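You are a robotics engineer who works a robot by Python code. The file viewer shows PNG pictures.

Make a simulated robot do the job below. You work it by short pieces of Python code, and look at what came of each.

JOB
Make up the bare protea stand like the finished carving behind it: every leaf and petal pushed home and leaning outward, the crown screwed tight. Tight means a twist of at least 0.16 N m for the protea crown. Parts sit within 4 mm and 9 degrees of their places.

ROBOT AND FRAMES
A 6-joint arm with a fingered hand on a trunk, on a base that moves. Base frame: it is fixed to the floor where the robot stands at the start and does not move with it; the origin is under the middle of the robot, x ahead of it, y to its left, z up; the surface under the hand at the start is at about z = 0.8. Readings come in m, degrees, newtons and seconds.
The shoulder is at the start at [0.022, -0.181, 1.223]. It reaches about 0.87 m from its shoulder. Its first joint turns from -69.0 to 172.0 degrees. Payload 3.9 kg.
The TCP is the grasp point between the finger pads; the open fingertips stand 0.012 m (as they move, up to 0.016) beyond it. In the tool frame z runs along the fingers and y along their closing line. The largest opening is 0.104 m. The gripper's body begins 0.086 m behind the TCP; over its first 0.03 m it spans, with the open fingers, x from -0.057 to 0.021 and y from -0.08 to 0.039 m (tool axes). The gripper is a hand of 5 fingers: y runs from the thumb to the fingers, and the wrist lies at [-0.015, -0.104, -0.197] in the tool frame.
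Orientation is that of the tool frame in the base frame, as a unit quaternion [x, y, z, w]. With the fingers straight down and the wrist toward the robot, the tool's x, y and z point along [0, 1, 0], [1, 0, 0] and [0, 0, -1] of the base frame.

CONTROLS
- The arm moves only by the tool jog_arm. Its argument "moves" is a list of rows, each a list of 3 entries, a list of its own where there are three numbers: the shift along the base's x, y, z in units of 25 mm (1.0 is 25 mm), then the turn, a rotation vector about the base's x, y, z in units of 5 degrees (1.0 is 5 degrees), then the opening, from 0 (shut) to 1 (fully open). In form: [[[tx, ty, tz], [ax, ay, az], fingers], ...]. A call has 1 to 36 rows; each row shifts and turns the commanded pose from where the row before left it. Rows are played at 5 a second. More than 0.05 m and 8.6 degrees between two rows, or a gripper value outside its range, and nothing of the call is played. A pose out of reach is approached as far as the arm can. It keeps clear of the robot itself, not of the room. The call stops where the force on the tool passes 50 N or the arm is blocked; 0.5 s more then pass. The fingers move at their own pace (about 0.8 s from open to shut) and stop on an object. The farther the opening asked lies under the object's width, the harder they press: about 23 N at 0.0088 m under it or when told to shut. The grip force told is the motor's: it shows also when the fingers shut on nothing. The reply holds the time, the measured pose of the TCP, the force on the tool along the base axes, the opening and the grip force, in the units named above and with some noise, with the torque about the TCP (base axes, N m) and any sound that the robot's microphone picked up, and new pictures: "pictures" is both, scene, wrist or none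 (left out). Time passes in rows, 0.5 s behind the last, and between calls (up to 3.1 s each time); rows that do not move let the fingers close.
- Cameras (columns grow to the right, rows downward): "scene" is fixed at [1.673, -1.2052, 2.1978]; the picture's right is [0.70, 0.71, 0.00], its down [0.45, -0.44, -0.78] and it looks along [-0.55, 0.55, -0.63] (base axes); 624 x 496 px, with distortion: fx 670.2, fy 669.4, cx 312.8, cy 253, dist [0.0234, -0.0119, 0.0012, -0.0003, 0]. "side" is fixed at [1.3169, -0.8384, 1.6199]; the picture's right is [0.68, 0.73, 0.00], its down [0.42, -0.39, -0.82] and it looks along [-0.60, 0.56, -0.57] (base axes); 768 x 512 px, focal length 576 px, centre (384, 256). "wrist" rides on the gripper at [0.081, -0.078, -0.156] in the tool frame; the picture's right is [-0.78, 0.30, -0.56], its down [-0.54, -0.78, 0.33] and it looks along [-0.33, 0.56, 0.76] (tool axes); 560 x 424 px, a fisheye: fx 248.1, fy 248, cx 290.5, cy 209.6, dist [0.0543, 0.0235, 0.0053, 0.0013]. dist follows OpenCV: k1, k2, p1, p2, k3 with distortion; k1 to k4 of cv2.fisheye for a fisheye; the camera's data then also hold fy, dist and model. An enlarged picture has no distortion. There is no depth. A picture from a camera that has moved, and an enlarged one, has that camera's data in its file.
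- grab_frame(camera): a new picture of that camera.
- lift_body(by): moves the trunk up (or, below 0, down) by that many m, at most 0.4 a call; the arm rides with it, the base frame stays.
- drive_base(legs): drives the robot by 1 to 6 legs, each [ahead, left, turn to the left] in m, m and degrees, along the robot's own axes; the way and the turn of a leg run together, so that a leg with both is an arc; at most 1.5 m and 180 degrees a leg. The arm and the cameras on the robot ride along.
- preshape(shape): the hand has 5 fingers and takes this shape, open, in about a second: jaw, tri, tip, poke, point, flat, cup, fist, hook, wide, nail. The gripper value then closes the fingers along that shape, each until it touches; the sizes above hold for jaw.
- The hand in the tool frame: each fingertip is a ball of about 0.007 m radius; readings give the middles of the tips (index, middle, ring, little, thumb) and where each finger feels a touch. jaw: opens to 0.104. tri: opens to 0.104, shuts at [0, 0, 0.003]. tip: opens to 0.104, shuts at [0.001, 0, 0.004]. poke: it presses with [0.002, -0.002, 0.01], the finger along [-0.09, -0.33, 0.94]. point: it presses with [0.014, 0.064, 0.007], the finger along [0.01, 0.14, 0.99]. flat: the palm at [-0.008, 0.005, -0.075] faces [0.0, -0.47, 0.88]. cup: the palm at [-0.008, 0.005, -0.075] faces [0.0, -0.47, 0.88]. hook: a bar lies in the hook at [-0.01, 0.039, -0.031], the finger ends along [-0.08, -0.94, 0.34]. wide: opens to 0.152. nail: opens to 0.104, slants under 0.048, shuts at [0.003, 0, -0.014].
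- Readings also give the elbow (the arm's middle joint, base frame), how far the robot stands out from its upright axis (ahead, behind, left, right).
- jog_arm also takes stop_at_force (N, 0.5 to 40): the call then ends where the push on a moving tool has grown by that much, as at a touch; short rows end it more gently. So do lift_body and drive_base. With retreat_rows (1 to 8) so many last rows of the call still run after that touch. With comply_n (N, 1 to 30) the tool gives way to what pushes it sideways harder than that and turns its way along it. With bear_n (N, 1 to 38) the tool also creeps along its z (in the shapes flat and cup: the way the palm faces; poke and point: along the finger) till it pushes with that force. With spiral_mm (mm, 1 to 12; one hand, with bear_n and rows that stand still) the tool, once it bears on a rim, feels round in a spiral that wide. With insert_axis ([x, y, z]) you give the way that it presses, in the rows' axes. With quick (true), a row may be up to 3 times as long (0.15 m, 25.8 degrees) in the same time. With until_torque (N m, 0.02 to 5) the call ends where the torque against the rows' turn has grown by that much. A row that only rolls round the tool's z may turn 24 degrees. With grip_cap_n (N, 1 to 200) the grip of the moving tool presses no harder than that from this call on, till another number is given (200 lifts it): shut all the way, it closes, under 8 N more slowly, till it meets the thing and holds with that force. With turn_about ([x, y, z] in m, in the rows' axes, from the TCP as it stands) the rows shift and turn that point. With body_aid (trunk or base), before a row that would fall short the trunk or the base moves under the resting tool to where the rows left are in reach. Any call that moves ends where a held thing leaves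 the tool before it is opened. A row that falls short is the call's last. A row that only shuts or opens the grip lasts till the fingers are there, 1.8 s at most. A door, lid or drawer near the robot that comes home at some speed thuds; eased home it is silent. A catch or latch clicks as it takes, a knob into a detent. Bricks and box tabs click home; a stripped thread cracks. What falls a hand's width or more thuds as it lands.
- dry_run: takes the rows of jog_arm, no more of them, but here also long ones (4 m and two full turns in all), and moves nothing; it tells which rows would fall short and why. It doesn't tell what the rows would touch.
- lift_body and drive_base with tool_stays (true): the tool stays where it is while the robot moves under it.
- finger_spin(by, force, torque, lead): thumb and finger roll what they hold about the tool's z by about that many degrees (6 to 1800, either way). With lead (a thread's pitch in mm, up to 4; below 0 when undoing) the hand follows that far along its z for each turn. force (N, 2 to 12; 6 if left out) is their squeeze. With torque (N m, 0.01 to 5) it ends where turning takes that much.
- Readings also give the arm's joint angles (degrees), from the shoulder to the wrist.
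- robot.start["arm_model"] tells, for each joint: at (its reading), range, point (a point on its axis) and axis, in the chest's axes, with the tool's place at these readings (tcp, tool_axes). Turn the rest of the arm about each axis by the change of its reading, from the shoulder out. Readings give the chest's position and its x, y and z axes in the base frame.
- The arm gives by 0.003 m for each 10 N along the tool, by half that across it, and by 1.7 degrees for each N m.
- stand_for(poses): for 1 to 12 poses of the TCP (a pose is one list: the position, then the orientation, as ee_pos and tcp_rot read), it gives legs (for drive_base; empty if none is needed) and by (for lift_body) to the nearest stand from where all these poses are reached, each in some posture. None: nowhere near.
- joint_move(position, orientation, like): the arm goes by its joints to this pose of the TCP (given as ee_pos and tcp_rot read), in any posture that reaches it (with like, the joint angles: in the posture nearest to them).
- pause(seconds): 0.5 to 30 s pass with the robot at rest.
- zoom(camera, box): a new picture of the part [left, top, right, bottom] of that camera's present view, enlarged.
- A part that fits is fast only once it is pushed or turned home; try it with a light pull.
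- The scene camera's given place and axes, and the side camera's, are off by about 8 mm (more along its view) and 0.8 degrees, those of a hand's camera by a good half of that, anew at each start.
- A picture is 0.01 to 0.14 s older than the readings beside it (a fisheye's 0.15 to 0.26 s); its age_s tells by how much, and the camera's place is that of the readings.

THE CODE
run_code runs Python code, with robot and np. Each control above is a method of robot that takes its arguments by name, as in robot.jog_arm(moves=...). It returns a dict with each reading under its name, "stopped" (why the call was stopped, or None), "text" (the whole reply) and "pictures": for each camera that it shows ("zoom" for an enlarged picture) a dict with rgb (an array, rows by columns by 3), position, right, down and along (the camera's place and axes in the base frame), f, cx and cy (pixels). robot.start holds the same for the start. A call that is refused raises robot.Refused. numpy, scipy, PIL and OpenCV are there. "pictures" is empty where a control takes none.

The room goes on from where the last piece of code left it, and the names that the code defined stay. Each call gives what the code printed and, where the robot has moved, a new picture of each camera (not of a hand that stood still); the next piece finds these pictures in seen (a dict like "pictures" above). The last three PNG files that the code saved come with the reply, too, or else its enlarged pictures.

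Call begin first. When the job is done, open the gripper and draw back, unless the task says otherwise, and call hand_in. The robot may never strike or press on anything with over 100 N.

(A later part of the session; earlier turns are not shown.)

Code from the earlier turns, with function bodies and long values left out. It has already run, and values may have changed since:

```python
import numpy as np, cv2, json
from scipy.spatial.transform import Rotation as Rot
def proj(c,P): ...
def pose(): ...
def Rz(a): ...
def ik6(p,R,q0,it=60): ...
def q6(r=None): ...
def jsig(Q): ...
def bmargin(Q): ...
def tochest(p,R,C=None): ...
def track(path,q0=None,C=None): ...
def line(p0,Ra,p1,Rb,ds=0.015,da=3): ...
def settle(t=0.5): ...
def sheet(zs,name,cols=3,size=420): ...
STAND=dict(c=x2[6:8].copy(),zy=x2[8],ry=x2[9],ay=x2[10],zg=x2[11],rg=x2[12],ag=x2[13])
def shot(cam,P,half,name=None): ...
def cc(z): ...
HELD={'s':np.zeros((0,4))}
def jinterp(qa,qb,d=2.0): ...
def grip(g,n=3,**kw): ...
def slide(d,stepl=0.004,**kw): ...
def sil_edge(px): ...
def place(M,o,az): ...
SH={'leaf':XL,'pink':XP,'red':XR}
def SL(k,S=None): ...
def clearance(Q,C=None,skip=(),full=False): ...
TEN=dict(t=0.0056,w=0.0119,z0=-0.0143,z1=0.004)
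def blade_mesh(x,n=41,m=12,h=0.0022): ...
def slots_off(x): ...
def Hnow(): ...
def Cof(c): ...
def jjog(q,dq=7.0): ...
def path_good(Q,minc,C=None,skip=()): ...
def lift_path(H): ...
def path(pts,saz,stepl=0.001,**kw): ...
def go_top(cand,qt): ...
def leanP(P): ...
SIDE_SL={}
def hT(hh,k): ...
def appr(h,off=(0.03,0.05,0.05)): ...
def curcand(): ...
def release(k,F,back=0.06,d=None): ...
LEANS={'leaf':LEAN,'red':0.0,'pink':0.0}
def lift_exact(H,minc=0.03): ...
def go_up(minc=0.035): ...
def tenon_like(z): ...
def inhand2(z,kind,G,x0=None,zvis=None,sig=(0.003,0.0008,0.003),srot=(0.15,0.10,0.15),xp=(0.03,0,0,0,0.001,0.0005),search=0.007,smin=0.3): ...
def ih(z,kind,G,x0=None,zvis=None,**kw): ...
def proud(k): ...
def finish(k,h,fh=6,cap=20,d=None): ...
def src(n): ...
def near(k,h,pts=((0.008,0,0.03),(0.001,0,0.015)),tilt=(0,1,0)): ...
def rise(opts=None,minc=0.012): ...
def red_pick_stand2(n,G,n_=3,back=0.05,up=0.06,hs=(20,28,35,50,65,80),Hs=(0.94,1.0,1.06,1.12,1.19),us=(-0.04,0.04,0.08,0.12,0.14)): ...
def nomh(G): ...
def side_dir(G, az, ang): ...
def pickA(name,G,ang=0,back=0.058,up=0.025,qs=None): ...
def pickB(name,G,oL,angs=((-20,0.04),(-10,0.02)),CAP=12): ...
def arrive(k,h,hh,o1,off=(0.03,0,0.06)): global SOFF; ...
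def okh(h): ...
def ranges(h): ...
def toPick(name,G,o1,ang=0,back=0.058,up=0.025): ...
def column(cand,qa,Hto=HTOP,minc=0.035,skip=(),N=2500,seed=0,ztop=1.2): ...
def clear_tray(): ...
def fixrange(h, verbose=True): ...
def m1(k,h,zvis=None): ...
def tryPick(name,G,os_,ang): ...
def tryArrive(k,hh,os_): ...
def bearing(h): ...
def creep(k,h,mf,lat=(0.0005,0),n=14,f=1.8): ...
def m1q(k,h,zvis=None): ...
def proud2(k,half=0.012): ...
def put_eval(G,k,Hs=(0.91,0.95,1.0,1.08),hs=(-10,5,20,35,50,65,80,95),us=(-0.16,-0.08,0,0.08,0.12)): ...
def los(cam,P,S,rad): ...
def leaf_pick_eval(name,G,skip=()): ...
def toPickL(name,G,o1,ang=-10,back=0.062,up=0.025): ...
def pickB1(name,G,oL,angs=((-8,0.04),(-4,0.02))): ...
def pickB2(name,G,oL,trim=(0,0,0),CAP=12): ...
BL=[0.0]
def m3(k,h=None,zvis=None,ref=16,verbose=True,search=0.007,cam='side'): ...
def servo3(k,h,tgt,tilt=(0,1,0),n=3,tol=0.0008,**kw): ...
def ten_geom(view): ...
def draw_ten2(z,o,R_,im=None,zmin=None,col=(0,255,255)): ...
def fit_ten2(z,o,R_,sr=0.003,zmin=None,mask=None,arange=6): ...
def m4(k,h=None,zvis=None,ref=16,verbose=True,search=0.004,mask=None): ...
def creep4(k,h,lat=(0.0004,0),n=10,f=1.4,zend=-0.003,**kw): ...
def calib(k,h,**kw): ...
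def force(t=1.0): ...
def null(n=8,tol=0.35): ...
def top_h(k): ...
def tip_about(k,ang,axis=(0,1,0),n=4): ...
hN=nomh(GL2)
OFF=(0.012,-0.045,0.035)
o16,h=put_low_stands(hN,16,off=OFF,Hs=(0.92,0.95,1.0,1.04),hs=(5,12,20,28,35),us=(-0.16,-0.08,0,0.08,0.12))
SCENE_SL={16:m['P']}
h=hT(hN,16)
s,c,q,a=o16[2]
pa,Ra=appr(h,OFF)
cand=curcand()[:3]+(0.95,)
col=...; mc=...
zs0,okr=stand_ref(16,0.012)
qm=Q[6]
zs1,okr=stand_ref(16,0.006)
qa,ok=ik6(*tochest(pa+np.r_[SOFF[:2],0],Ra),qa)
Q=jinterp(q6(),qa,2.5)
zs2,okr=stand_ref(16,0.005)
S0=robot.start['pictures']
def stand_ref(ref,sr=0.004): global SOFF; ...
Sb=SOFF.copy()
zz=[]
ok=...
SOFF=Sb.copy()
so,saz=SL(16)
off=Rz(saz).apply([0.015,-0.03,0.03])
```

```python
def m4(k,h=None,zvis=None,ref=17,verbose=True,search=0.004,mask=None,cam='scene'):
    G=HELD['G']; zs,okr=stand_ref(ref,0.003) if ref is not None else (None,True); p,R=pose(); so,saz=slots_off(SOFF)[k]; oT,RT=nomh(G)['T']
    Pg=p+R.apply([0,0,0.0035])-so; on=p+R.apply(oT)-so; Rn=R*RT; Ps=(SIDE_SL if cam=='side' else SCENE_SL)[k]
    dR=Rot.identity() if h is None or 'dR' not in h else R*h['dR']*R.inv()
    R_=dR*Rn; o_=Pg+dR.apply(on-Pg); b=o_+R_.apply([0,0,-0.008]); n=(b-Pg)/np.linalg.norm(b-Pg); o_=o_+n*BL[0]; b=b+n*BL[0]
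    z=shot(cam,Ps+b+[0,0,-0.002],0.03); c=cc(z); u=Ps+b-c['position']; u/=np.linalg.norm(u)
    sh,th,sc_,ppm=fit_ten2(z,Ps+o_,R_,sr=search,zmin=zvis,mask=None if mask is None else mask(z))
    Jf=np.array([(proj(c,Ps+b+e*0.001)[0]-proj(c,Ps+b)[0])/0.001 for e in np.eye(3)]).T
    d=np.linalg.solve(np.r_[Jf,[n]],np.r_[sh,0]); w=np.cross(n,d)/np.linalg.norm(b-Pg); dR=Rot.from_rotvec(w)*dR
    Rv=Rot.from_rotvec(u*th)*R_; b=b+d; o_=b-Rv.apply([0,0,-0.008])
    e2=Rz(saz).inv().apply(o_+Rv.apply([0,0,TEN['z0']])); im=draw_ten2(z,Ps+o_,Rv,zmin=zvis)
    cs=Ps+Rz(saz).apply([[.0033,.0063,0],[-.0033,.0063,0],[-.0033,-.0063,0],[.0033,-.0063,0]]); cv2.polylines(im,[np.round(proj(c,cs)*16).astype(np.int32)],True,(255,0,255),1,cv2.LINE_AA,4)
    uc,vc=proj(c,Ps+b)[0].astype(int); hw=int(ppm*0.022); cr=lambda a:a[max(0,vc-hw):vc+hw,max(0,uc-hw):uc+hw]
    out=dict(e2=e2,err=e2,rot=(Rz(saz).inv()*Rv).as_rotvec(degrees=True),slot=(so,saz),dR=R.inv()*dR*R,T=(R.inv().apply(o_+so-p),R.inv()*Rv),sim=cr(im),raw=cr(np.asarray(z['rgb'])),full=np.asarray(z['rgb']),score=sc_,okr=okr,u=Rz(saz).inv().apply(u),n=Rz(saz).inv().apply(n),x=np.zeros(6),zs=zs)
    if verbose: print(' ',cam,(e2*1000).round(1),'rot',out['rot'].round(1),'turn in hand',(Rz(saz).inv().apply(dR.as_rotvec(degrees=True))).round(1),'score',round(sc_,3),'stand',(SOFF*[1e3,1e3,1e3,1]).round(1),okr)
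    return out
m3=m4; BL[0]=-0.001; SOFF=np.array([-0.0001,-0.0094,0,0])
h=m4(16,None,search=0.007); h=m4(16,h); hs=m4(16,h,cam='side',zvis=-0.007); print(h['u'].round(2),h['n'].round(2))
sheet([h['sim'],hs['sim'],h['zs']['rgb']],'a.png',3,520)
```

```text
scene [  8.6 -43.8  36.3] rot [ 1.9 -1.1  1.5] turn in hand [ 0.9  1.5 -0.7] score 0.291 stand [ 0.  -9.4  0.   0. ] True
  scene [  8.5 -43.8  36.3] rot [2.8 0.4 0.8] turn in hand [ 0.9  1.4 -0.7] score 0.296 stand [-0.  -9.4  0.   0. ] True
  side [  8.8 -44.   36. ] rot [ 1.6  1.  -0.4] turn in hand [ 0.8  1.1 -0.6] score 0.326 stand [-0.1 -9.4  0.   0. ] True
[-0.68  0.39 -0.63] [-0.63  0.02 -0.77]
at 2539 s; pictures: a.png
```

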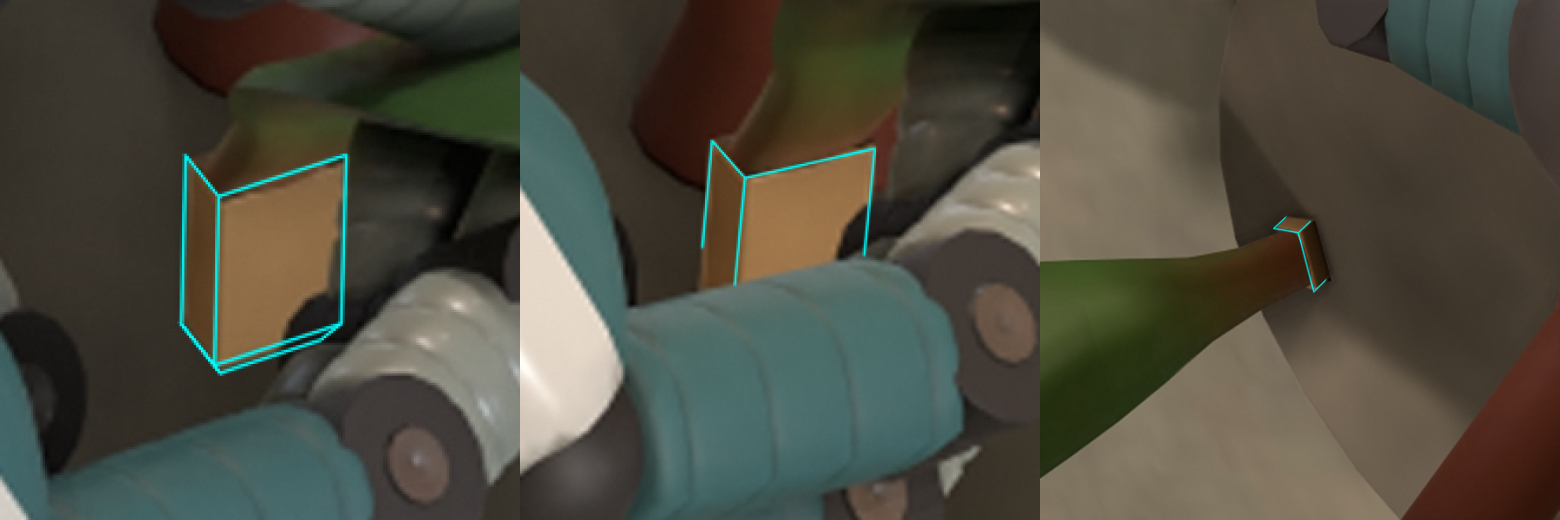

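```python
def m5(k,h=None,zvis=None,verbose=True,**kw):
    a=m4(k,h,zvis=zvis,verbose=False,**kw); b=m4(k,a,cam='side',zvis=max(-0.007,zvis if zvis is not None else -1),verbose=False,search=0.0015,ref=None)
    a['dif']=b['e2']-a['e2']; a['sim2']=b['sim']
    if np.abs(a['dif']).max()<0.0015: a['e2']=a['err']=(a['e2']+b['e2'])/2; a['rot']=(a['rot']+b['rot'])/2
    if verbose: print('  both',(a['e2']*1000).round(1),'dif',(a['dif']*1000).round(1),'rot',a['rot'].round(1),'score',round(a['score'],3),round(b['score'],3),'stand',(SOFF*1000).round(1)[:2],a['okr'])
    return a
m3=m5; h=m5(16,h)
h=servo3(16,h,(0.002,-0.012,0.02),tilt=(0,-1,0),n=1); h=servo3(16,h,(0.0003,0,0.011),tilt=(0,-1,0),n=2)
print(clearance(q6(),full=True,skip=['sbase'])); sheet([h['sim'],h['sim2'],h['zs']['rgb']],'a.png',3,520)
```

```text
both [  8.7 -43.9  36.2] dif [ 0.3 -0.2 -0.3] rot [2.2 0.7 0.2] score 0.296 0.325 stand [-0.  -9.4] True
  move [(0.0459, 'bowl'), (0.05, 'M18')]
  both [ 0.7 -9.9 20.4] dif [ 0.1  0.5 -0. ] rot [ 1.7  0.9 -0.3] score 0.305 0.339 stand [ 0.7 -9.1] True
  both [-2.1 -2.8 12.2] dif [ 0.1 -0.  -0.1] rot [1.  1.8 0.3] score 0.319 0.341 stand [-0.8 -8.4] True
  move [(0.0409, 'bowl'), (0.0429, 'table')]
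  both [ 2.3 -1.  10.8] dif [ 0.  -0.   0.1] rot [-0.6 -0.5  0.5] score 0.327 0.289 stand [-0.  -7.8] True
[(0.0408, 'bowl'), (0.0452, 'table'), (0.05, 'M18')]
at 2546 s; pictures: scene, wrist, side, a.png
```

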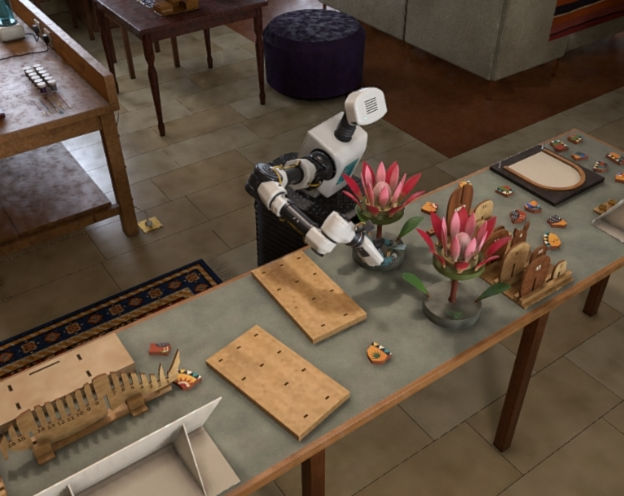

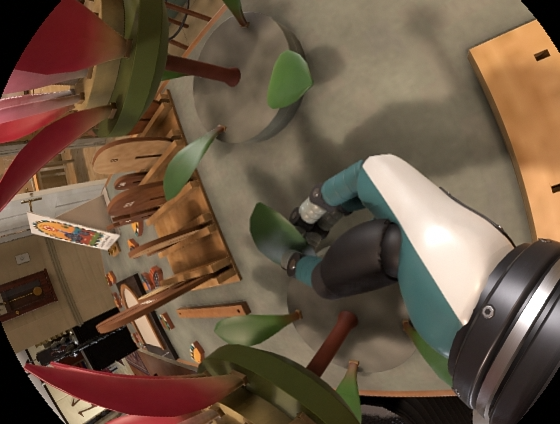

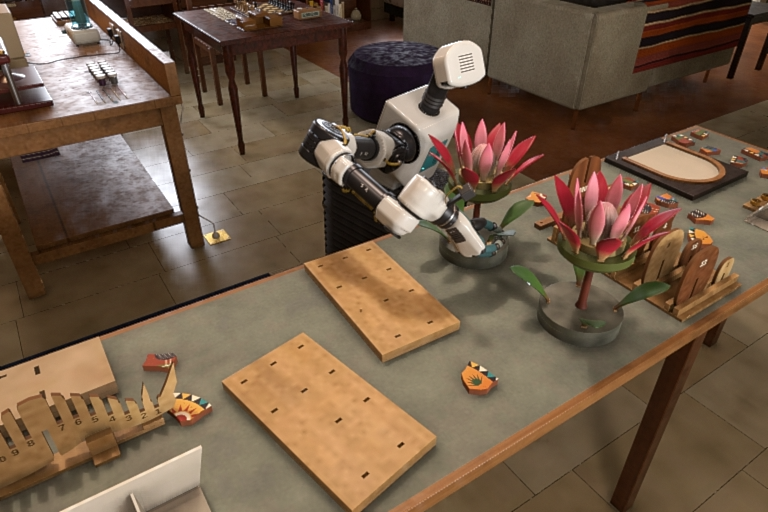

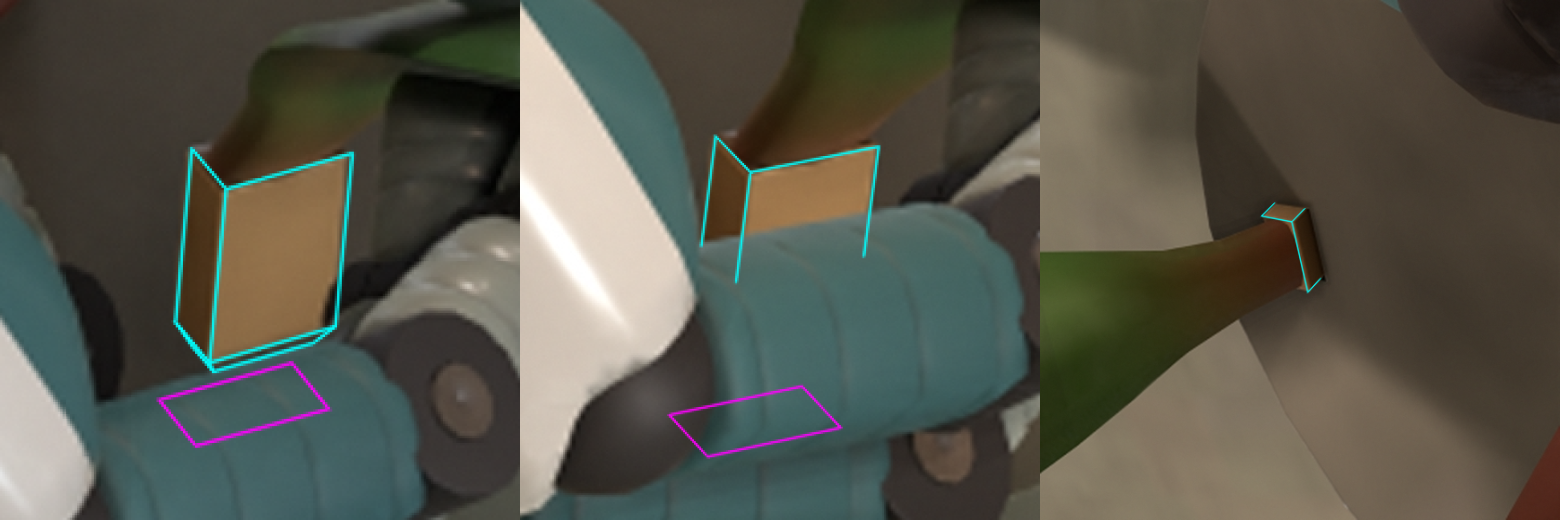

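```python
def creep4(k,h,lat=(0.0004,0),n=10,f=1.4,zend=-0.003,**kw):
    lat=np.array(lat); saz=h['slot'][1]; ims=[]
    for i in range(n):
        e=h['e2']; dl=lat-e[:2]; off=np.abs(dl).max()
        if e[2]<zend: return h,ims,'in'
        if not h['okr'] or h['score']<0.25: return h,ims,'doubtful'
        if e[2]>0.006: dz=-min(0.003,e[2]-0.0045); dl=dl*0.7
        elif off<0.0014 or e[2]<0.001: dz=-0.002; dl=np.clip(dl*0.6,-0.0007,0.0007)
        else: dz=np.clip(0.004-e[2],-0.002,0.001); dl=dl*0.7
        r=path([[*np.clip(dl,-0.003,0.003),0],[0,0,dz]],saz,stepl=0.0008,stop_at_force=f); F=Rz(saz).inv().apply(settle()['mean force'])
        zz=e[2]+(0 if r['stopped'] else dz); h=m5(k,h,zvis=(TEN['z0']-zz+0.0005) if zz<0.002 else None,verbose=False,**kw)
        print('  step',round(dz*1000,1),bool(r['stopped']),F.round(1),(h['e2']*1000).round(1),(h['dif']*1000).round(1),h['rot'].round(1),round(h['score'],3)); ims.append(h['sim']); h['F']=F
        if r['stopped'] or F[2]>1.0: return h,ims,'touch'
    return h,ims,'more'
h,ims,st=creep4(16,h); print(st); sheet(ims[-7:]+[h['raw']],'a.png',4,390)
```

```text
step -3.0 False [0.1 0.1 0.3] [ 1.8 -0.1  8.8] [-0.1 -0.1  0.1] [-0.6 -1.   0.1] 0.324
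  step -3.0 False [-0.   0.  -0.2] [0.6 0.4 5.4] [-0.3 -0.   0.2] [-0.8 -0.9 -0. ] 0.327
  step -2.0 False [-0.1 -0.  -0.5] [1.8 2.4 4.3] [-0.2  0.1  0.2] [ 1.  -1.5  0.2] 0.312
  step -0.3 False [ 0.3 -0.3 -0.1] [-1.   1.8  2.8] [-0.3  0.3  0.3] [ 1.7 -1.5 -0.3] 0.314
  step 1.0 False [-0.1  0.2  0.2] [-0.4 -0.3  3.9] [-0.3 -0.   0.2] [ 1.3 -1.1 -0.4] 0.307
  step -2.0 False [0.1 0.5 0.3] [ 0.6 -0.7  2.3] [-0.1  0.2  0.1] [ 1.3 -1.3 -0.3] 0.301
  step -2.0 False [-0.3 -0.1  0.1] [ 0.1 -0.1 -0.8] [-0.2  0.3  0.2] [ 0.6 -1.  -0.4] 0.306
  step -2.0 False [-0.3 -0.3  0. ] [-0.2  0.3 -1.8] [-0.5  0.4  0.3] [ 0.9 -0.5 -0.1] 0.303
  step -2.0 False [0.  0.2 0.4] [-1.2  0.6 -4.8] [-0.3 -0.3  0.2] [ 0.2  0.4 -0.8] 0.323
in
at 2563 s; pictures: scene, wrist, side, a.png
```

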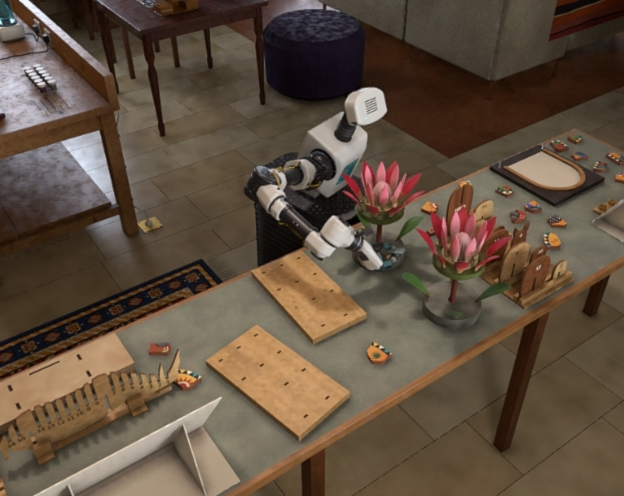

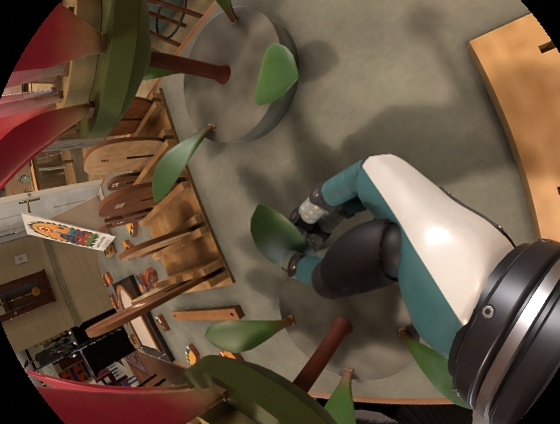

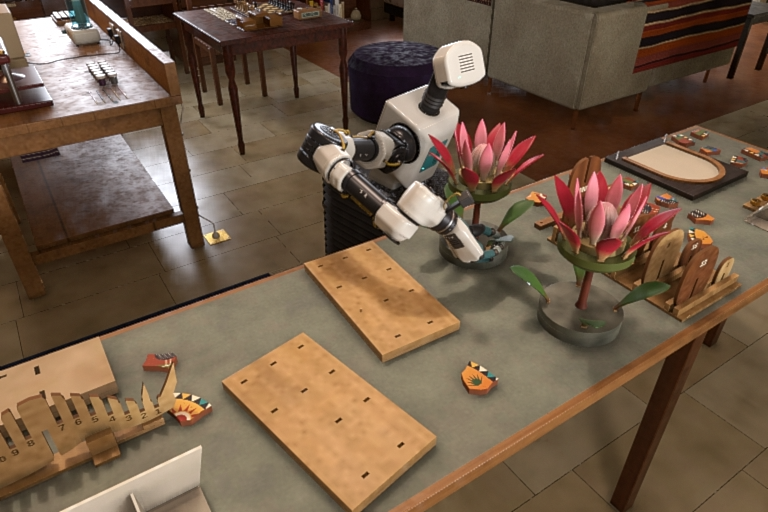

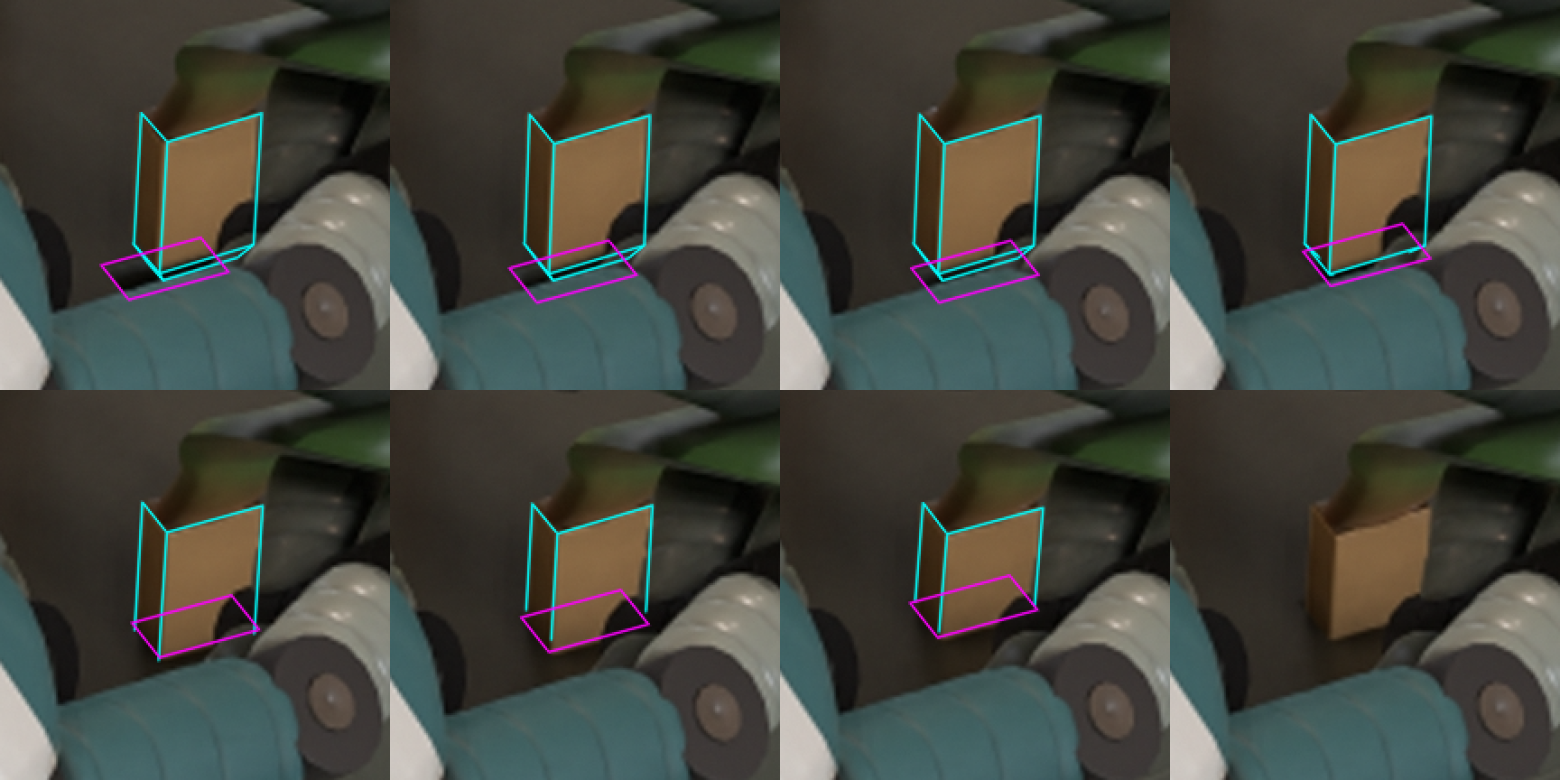

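```python
saz=h['slot'][1]
def top_h(k,cam='side',guess=(0,0.002,0.004,0.006)):
    so_,saz_=SL(k); Ps=(SIDE_SL if cam=='side' else SCENE_SL)[k]; z=shot(cam,Ps+[0,0,0.004],0.03); c=cc(z); best=None
    for dz in guess:
        sh,th,sc_,ppm=fit_ten2(z,Ps+[0,0,dz],Rz(saz_),sr=0.0012,zmin=0.0006-dz)
        if best is None or sc_>best[0]: best=(sc_,dz,sh,th)
    sc_,dz,sh,th=best; J=(proj(c,Ps+[0,0,dz+0.001])[0]-proj(c,Ps+[0,0,dz])[0])/0.001; up=dz+J@sh/(J@J)
    im=draw_ten2(z,Ps,Rz(saz_),zmin=0); uc,vc=proj(c,Ps+[0,0,0.005])[0].astype(int); hw=int(ppm*0.016)
    return round(float(up)*1000,1),round(float(np.degrees(th)),1),im[max(0,vc-hw):vc+hw,max(0,uc-hw):uc+hw]
ims=[]; F=force(0.6); up=10.5
for i in range(16):
    d=[np.clip(F[0]-0.3*F[2],-1,1)*0.0004,np.clip(F[1],-1,1)*0.0004,-0.0012 if F[2]<0.8 else -0.0008]
    r=path([d],saz,stepl=0.0009,stop_at_force=5); F=force(0.6); t_=top_h(16,'scene',[max(0,up/1000+x) for x in (-0.002,0)]); up=t_[0]; print(np.round(np.array(d)*1000,1),F,t_[:2]); ims.append(t_[2])
    if F[2]>3.0: break
sheet(ims[-8:],'a.png',4,380)
```

```text
[-0.1  0.  -1.2] [-0.26 -0.02 -0.29] (9.8, -1.7)
[-0.1 -0.  -1.2] [-0.21 -0.01  0.27] (9.3, -0.8)
[-0.1 -0.  -1.2] [ 0.04 -0.05 -0.15] (7.5, -0.4)
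[ 0.  -0.  -1.2] [-0.16  0.16  0.18] (6.6, -0.5)
[-0.1  0.1 -1.2] [ 0.03  0.58 -0.06] (5.3, 0.2)
[ 0.   0.2 -1.2] [-0.24  0.29 -0.08] (4.6, -1.1)
[-0.1  0.1 -1.2] [-0.27  0.29 -0.45] (2.5, -0.3)
[-0.1  0.1 -1.2] [-0.07  0.08  0.37] (1.6, -0.2)
[-0.1  0.  -1.2] [-0.11  0.03  0.31] (1.2, -0.2)
[-0.1  0.  -1.2] [-0.61  0.13 -0.37] (-0.5, 1.0)
[-0.2  0.1 -1.2] [-0.38 -0.1   0.74] (-1.0, -0.0)
[-0.2 -0.  -1.2] [0.75 0.06 4.58] (-1.1, -0.7)
at 2580 s; pictures: scene, wrist, side, a.png
```

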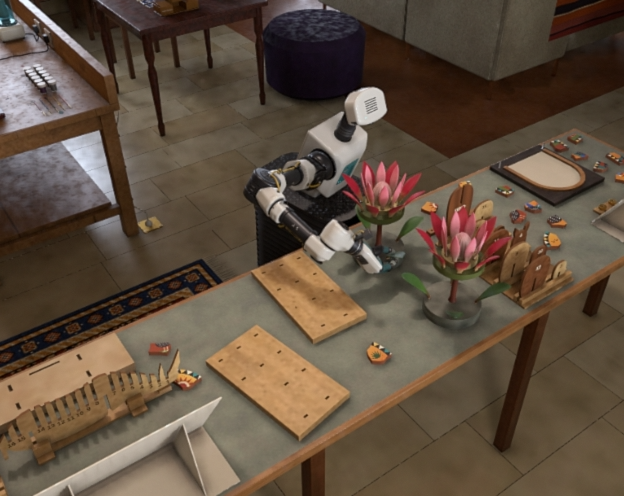

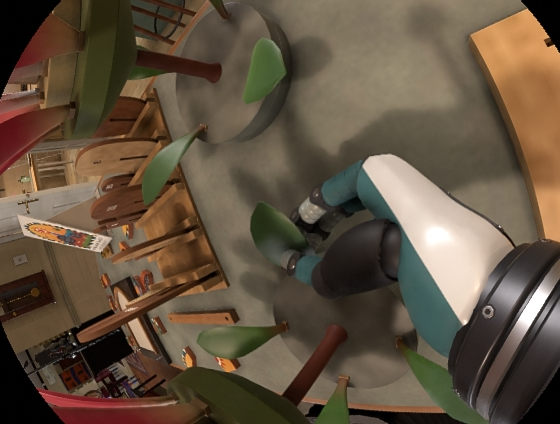

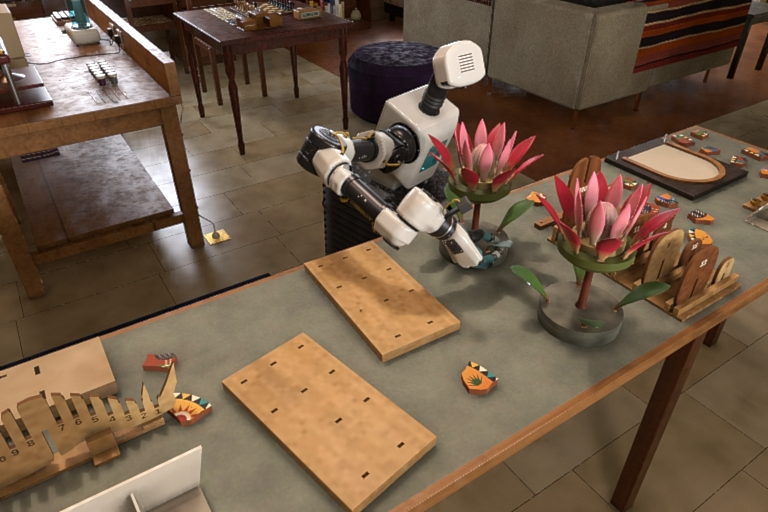

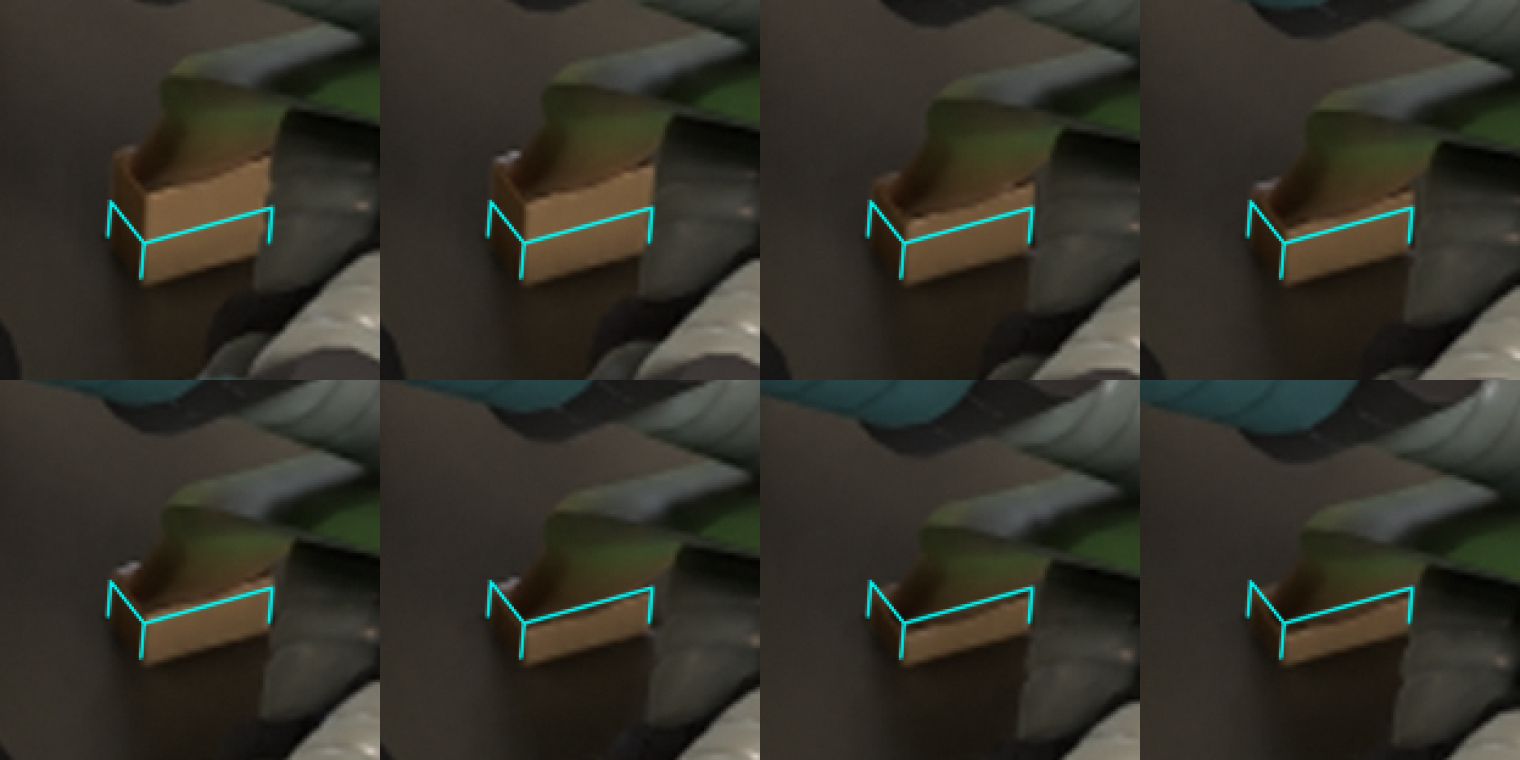

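```python
null(3,0.9)
p,R=pose(); d=-R.apply([0,0,0.062])+[0,0,0.004]; Q=track(line(p,R,p+d,R)); print(Q[-1].round(0),jsig(Q).min(),bmargin(Q).min())
release(16,np.zeros(3),d=d)
ims=[]
for k_,cam in ((16,'side'),(16,'scene')): t_=top_h(k_,cam,(0,0.002)); print(k_,t_[:2]); ims.append(t_[2])
ims.append(np.asarray(shot('side',SL(16)[0]+[0,0,0.03],0.1)['rgb'])); sheet(ims,'a.png',3,500)
```

```text
F [1.14 0.35 4.17]
   F [0.21 0.05 2.01]
   F [-0.95 -0.04 -0.55]
[   5.  114.   75.  -14.   65. -133.] 0.06532904596806272 32.07584481548666
  retreat [0. 0. 0.] [(0.0455, 'sbase'), (0.0475, 'table'), (0.0557, 't1')]
16 (-0.9, 0.0)
16 (-1.5, -1.2)
at 2590 s; pictures: scene, wrist, side, a.png
```

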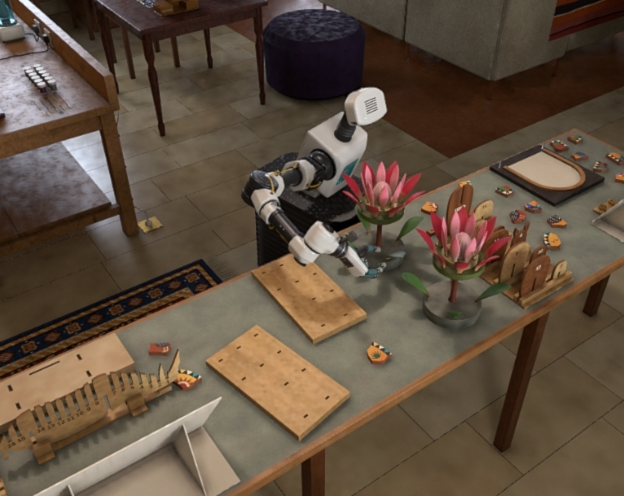

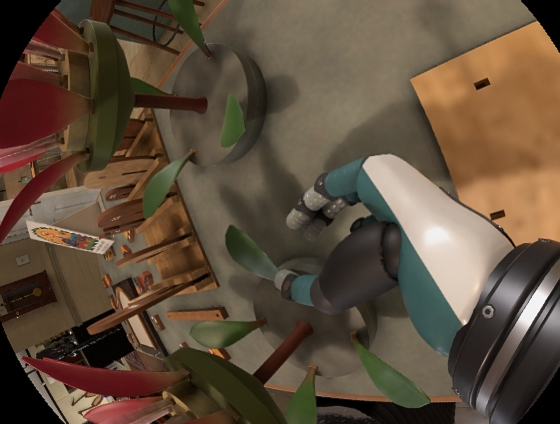

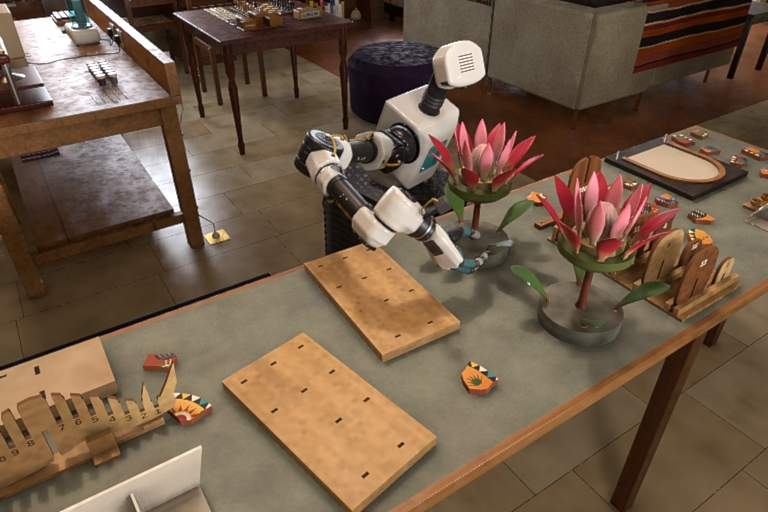

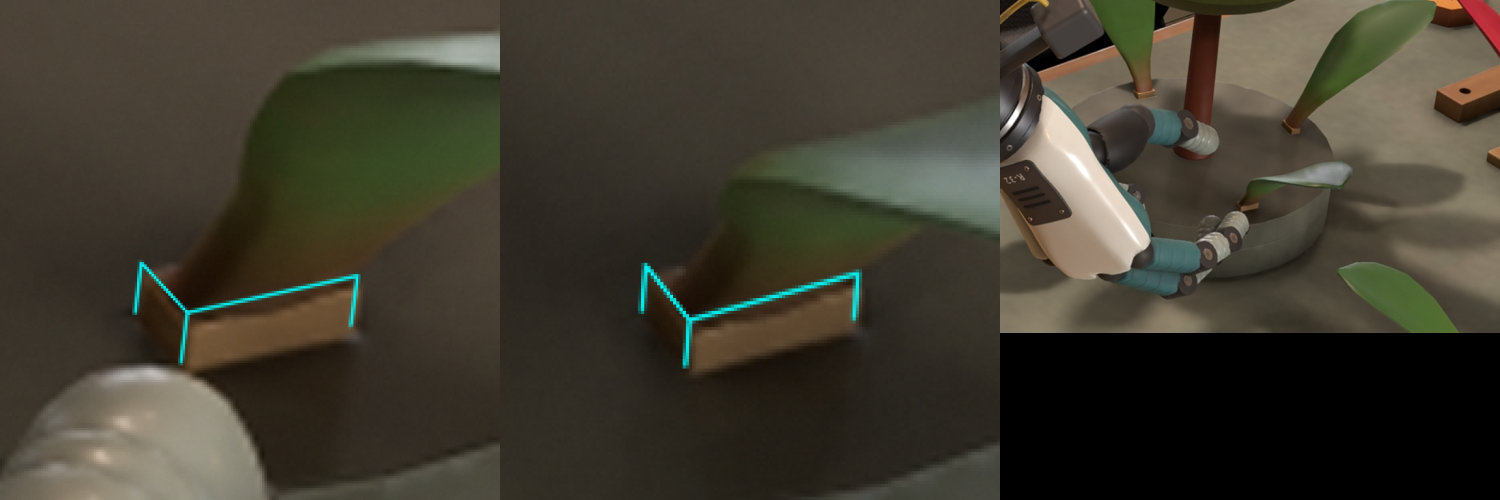

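```python
print(clearance(q6(),full=True))
p,R=pose(); d=Rz(saz).apply([0.0,-0.04,0.015]); Q=track(line(p,R,p+d,R)); print([round(clearance(q_)[0],3) for q_ in Q],clearance(Q[-1],full=True),bmargin(Q).min(),jsig(Q).min()); assert clearance(Q)[0]>0.022
r=slide(d,0.006,stop_at_force=3); assert not r['stopped']; settle()
for mc in (0.07,0.06,0.05):
    col=column(curcand(),q6(),minc=mc)
    if col is not None: break
print(mc,col); Q=jinterp(q6(),col[0],2.5); print([round(clearance(q_)[0],3) for q_ in Q],jsig(Q).round(3))
```

```text
[(0.0373, 'L0'), (0.0552, 't1'), (0.0613, 'M18')]
[0.05, 0.062, 0.065] [(0.065, 't1'), (0.0753, 'L0'), (0.0788, 'table')] 34.85239967337874 0.060012628898864724
0.06 (array([  14.6548,  110.3403,   68.1446,  -19.1425,   55.322 , -123.9844]), array([ -44.2849,  130.0266,   47.465 ,   23.4493,   58.0655, -142.299 ]))
[0.067, 0.073, 0.07, 0.068, 0.069, 0.073, 0.079, 0.085] [0.06  0.059 0.059 0.058 0.057 0.057 0.056 0.056]
at 2592 s; pictures: scene, wrist, side
```

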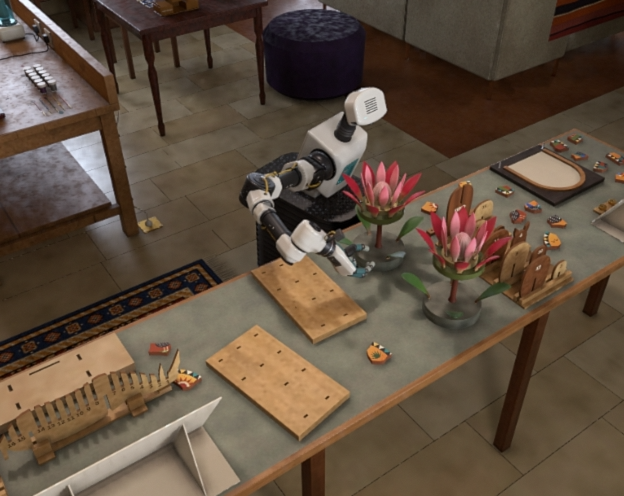

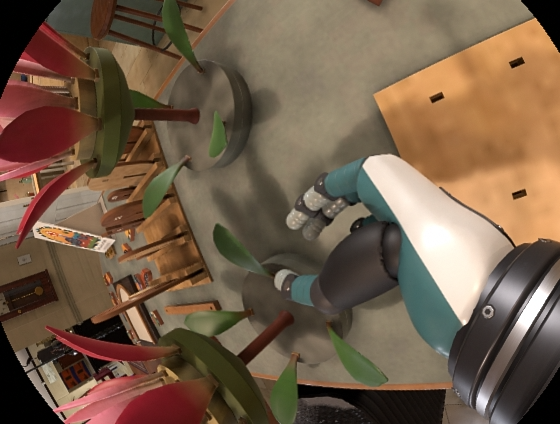

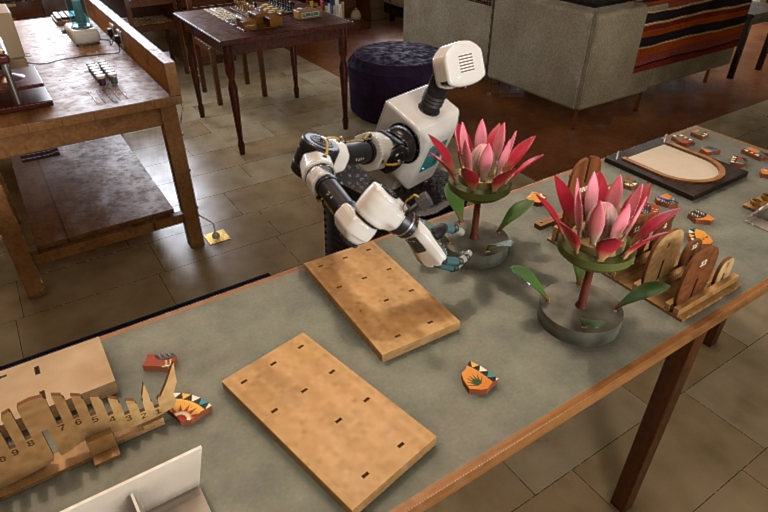

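```python
go_up(0.06); settle(); print(q6(),pose()[0],Hnow())
zA=shot('side',np.r_[STAND['c'],0.97],0.19); zB=shot('side',np.array([0.9056,0.1084,0.97]),0.19)
sheet([np.asarray(zA['rgb']),np.asarray(zB['rgb'])],'a.png',2,780)
```

```text
[ -41.8  127.7   53.4   23.    53.8 -145.5] [ 0.7176 -0.0494  1.3626] 1.3331
at 2600 s; pictures: scene, wrist, side, a.png
```

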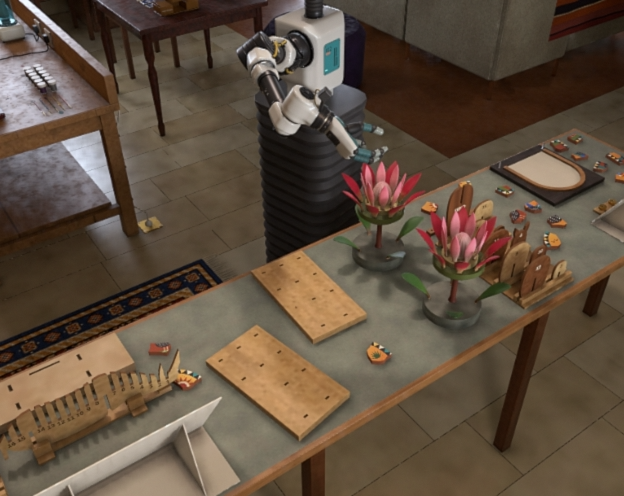

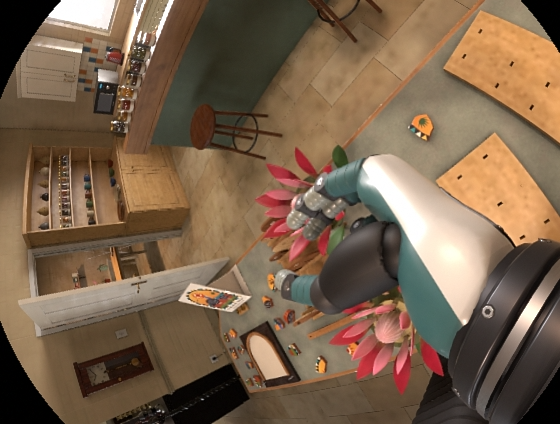

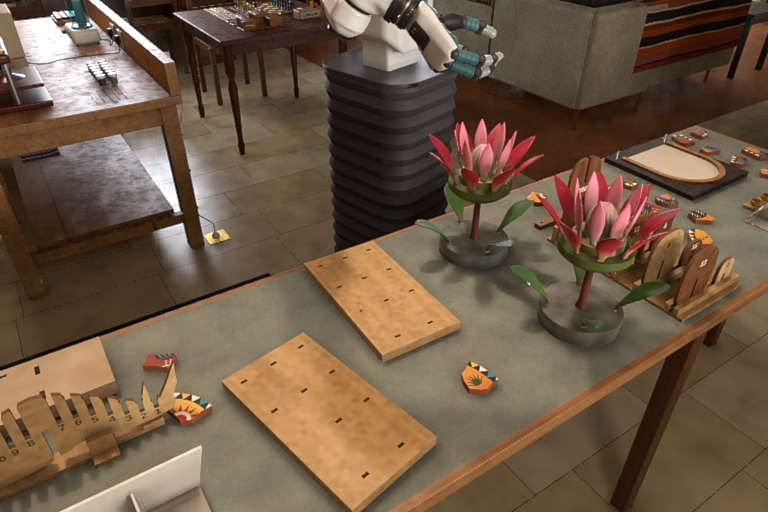

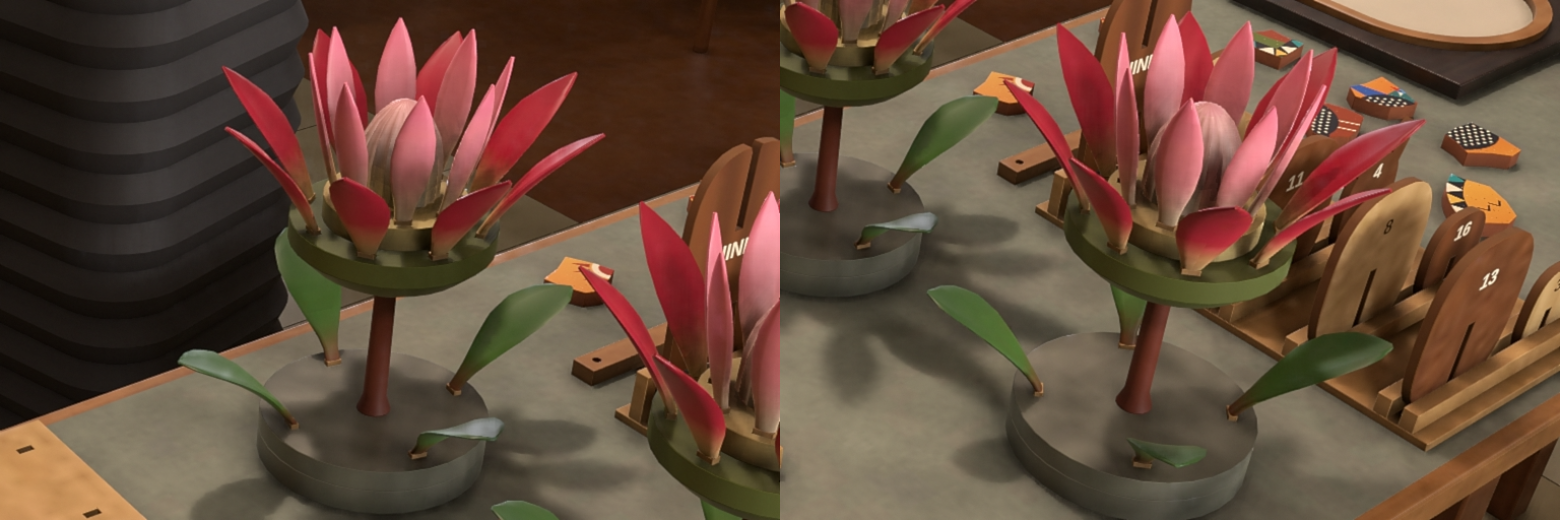

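```python
offs=np.mean([SIDE_SL[k_]-SL(k_)[0] for k_ in (8,12,13,14,15)],axis=0); print(offs*1000,LEANS)
def all_overlay(cam,ctr,half,off):
    z=shot(cam,ctr+off,half); c=cc(z); im=cv2.resize(np.asarray(z['rgb']),None,fx=2,fy=2,interpolation=cv2.INTER_CUBIC)
    for k_ in range(16):
        kind='pink' if k_<8 else 'red'; M=blade_mesh(SH[kind]); o1,az1=SL(k_)
        px=proj(c,place(leanP(M) if LEANS[kind] else M,o1+off,az1)); P=px.reshape(*M.shape[:2],2); idx,_=sil_edge(P); n1=M.shape[1]
        for i in idx:
            if i//n1>M.shape[0]*0.62:
                u,v=(px[i]+0.5)*2-0.5; cv2.circle(im,(int(u*16),int(v*16)),20,(0,255,255) if k_<8 else (255,255,0),-1,cv2.LINE_AA,4)
    return im
im=all_overlay('side',np.r_[STAND['c'],1.075],0.105,offs); print(im.shape); sheet([im],'a.png',1,1536)
```

```text
[-0.6823  0.841   0.    ] {'leaf': 2.6, 'red': 2.6, 'pink': 0.0}
(1024, 1536, 3)
at 2600 s; pictures: a.png
```

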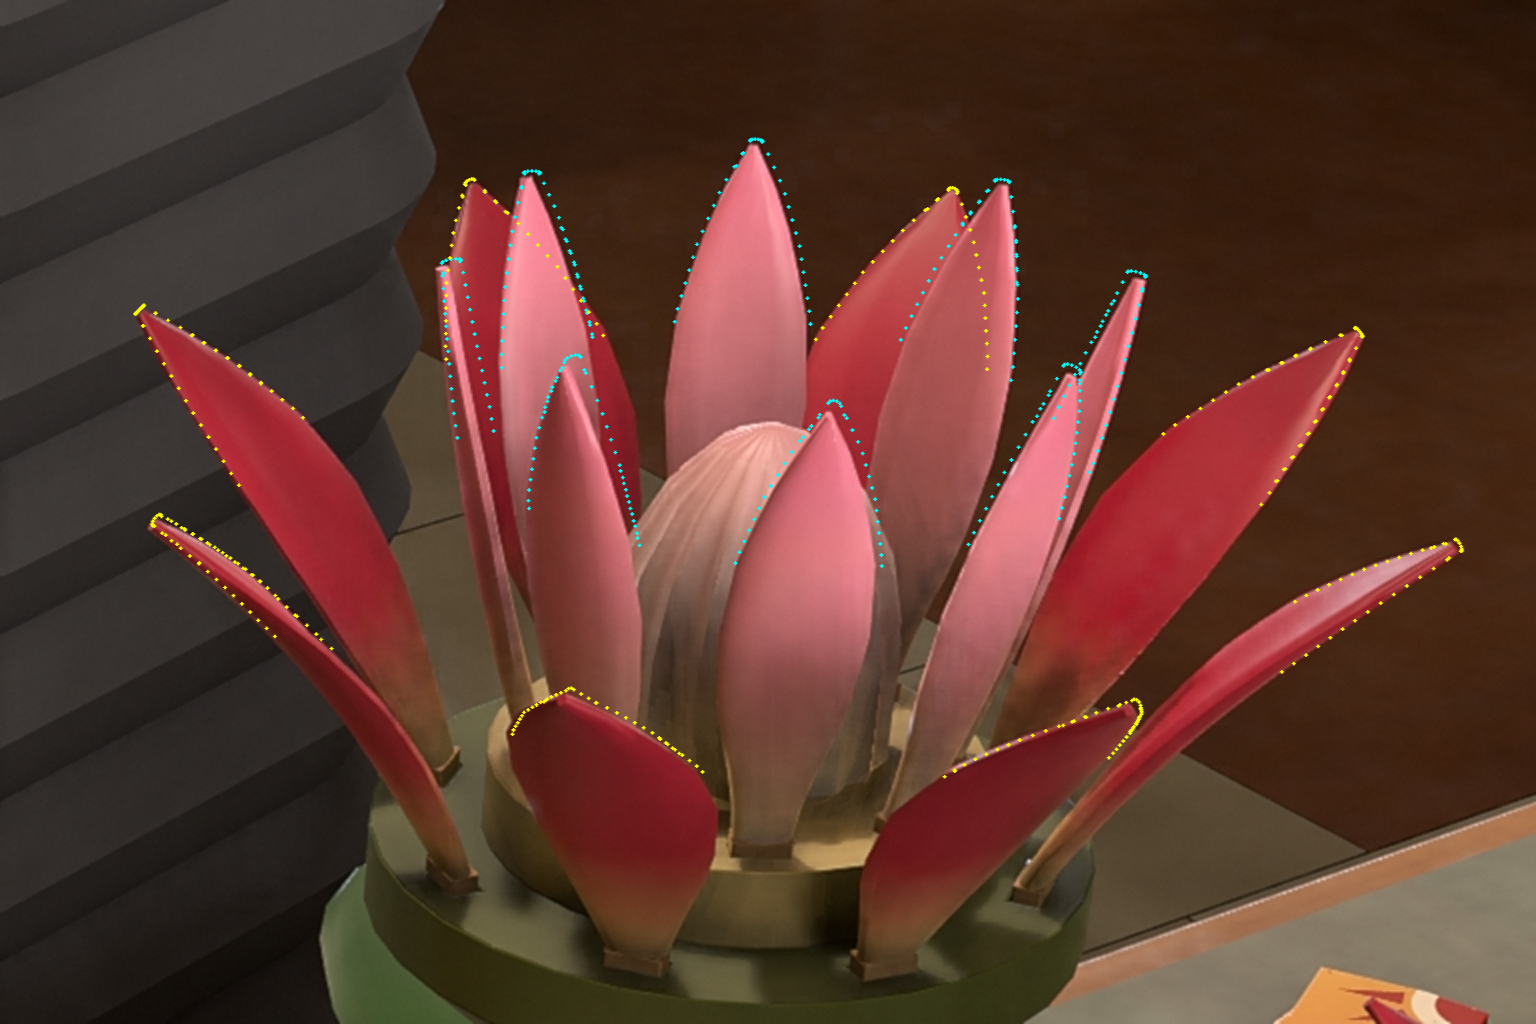

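```python
qt=q6().copy(); qt[0]=-15; qt[1]=135; qt[2]=95; Q=jinterp(q6(),qt,3); print(clearance(Q,full=True),bmargin(Q).min(),jsig(Q).min(),path_good(Q,0.08))
assert path_good(Q,0.08); jjog(qt,dq=4); r=grip(1.0,5); r=settle(); print(pose()[0],r['finger_gap'],r['mean force'],clearance(q6(),full=True))
ims=[]
for cam in ('side','scene'):
    a=np.asarray(S0[cam]['rgb']); b=np.asarray(robot.grab_frame(camera=cam)['pictures'][cam]['rgb']); d=np.clip(np.abs(cv2.GaussianBlur(a,(0,0),0.8).astype(int)-cv2.GaussianBlur(b,(0,0),0.8).astype(int))*4,0,255).astype(np.uint8); ims+=[a,d]
sheet(ims,'a.png',2,770)
for k_ in (16,17,18,19): print(k_,top_h(k_,'side',(0,0.002))[:2])
```

```text
[(0.2897, 'crown2'), (0.297, 'mcrown'), (0.3039, 'crown')] 12.0 0.05866187545148557 True
[0.5757 0.2134 1.4586] 0.0976 [0.2, -0.35, -0.02] [(0.3071, 'crown2'), (0.3261, 'crown'), (0.3798, 'disc')]
16 (-1.3, -1.8)
17 (-0.3, -1.3)
18 (-0.3, -0.1)
19 (-0.2, -3.0)
at 2613 s; pictures: scene, wrist, side, a.png
```

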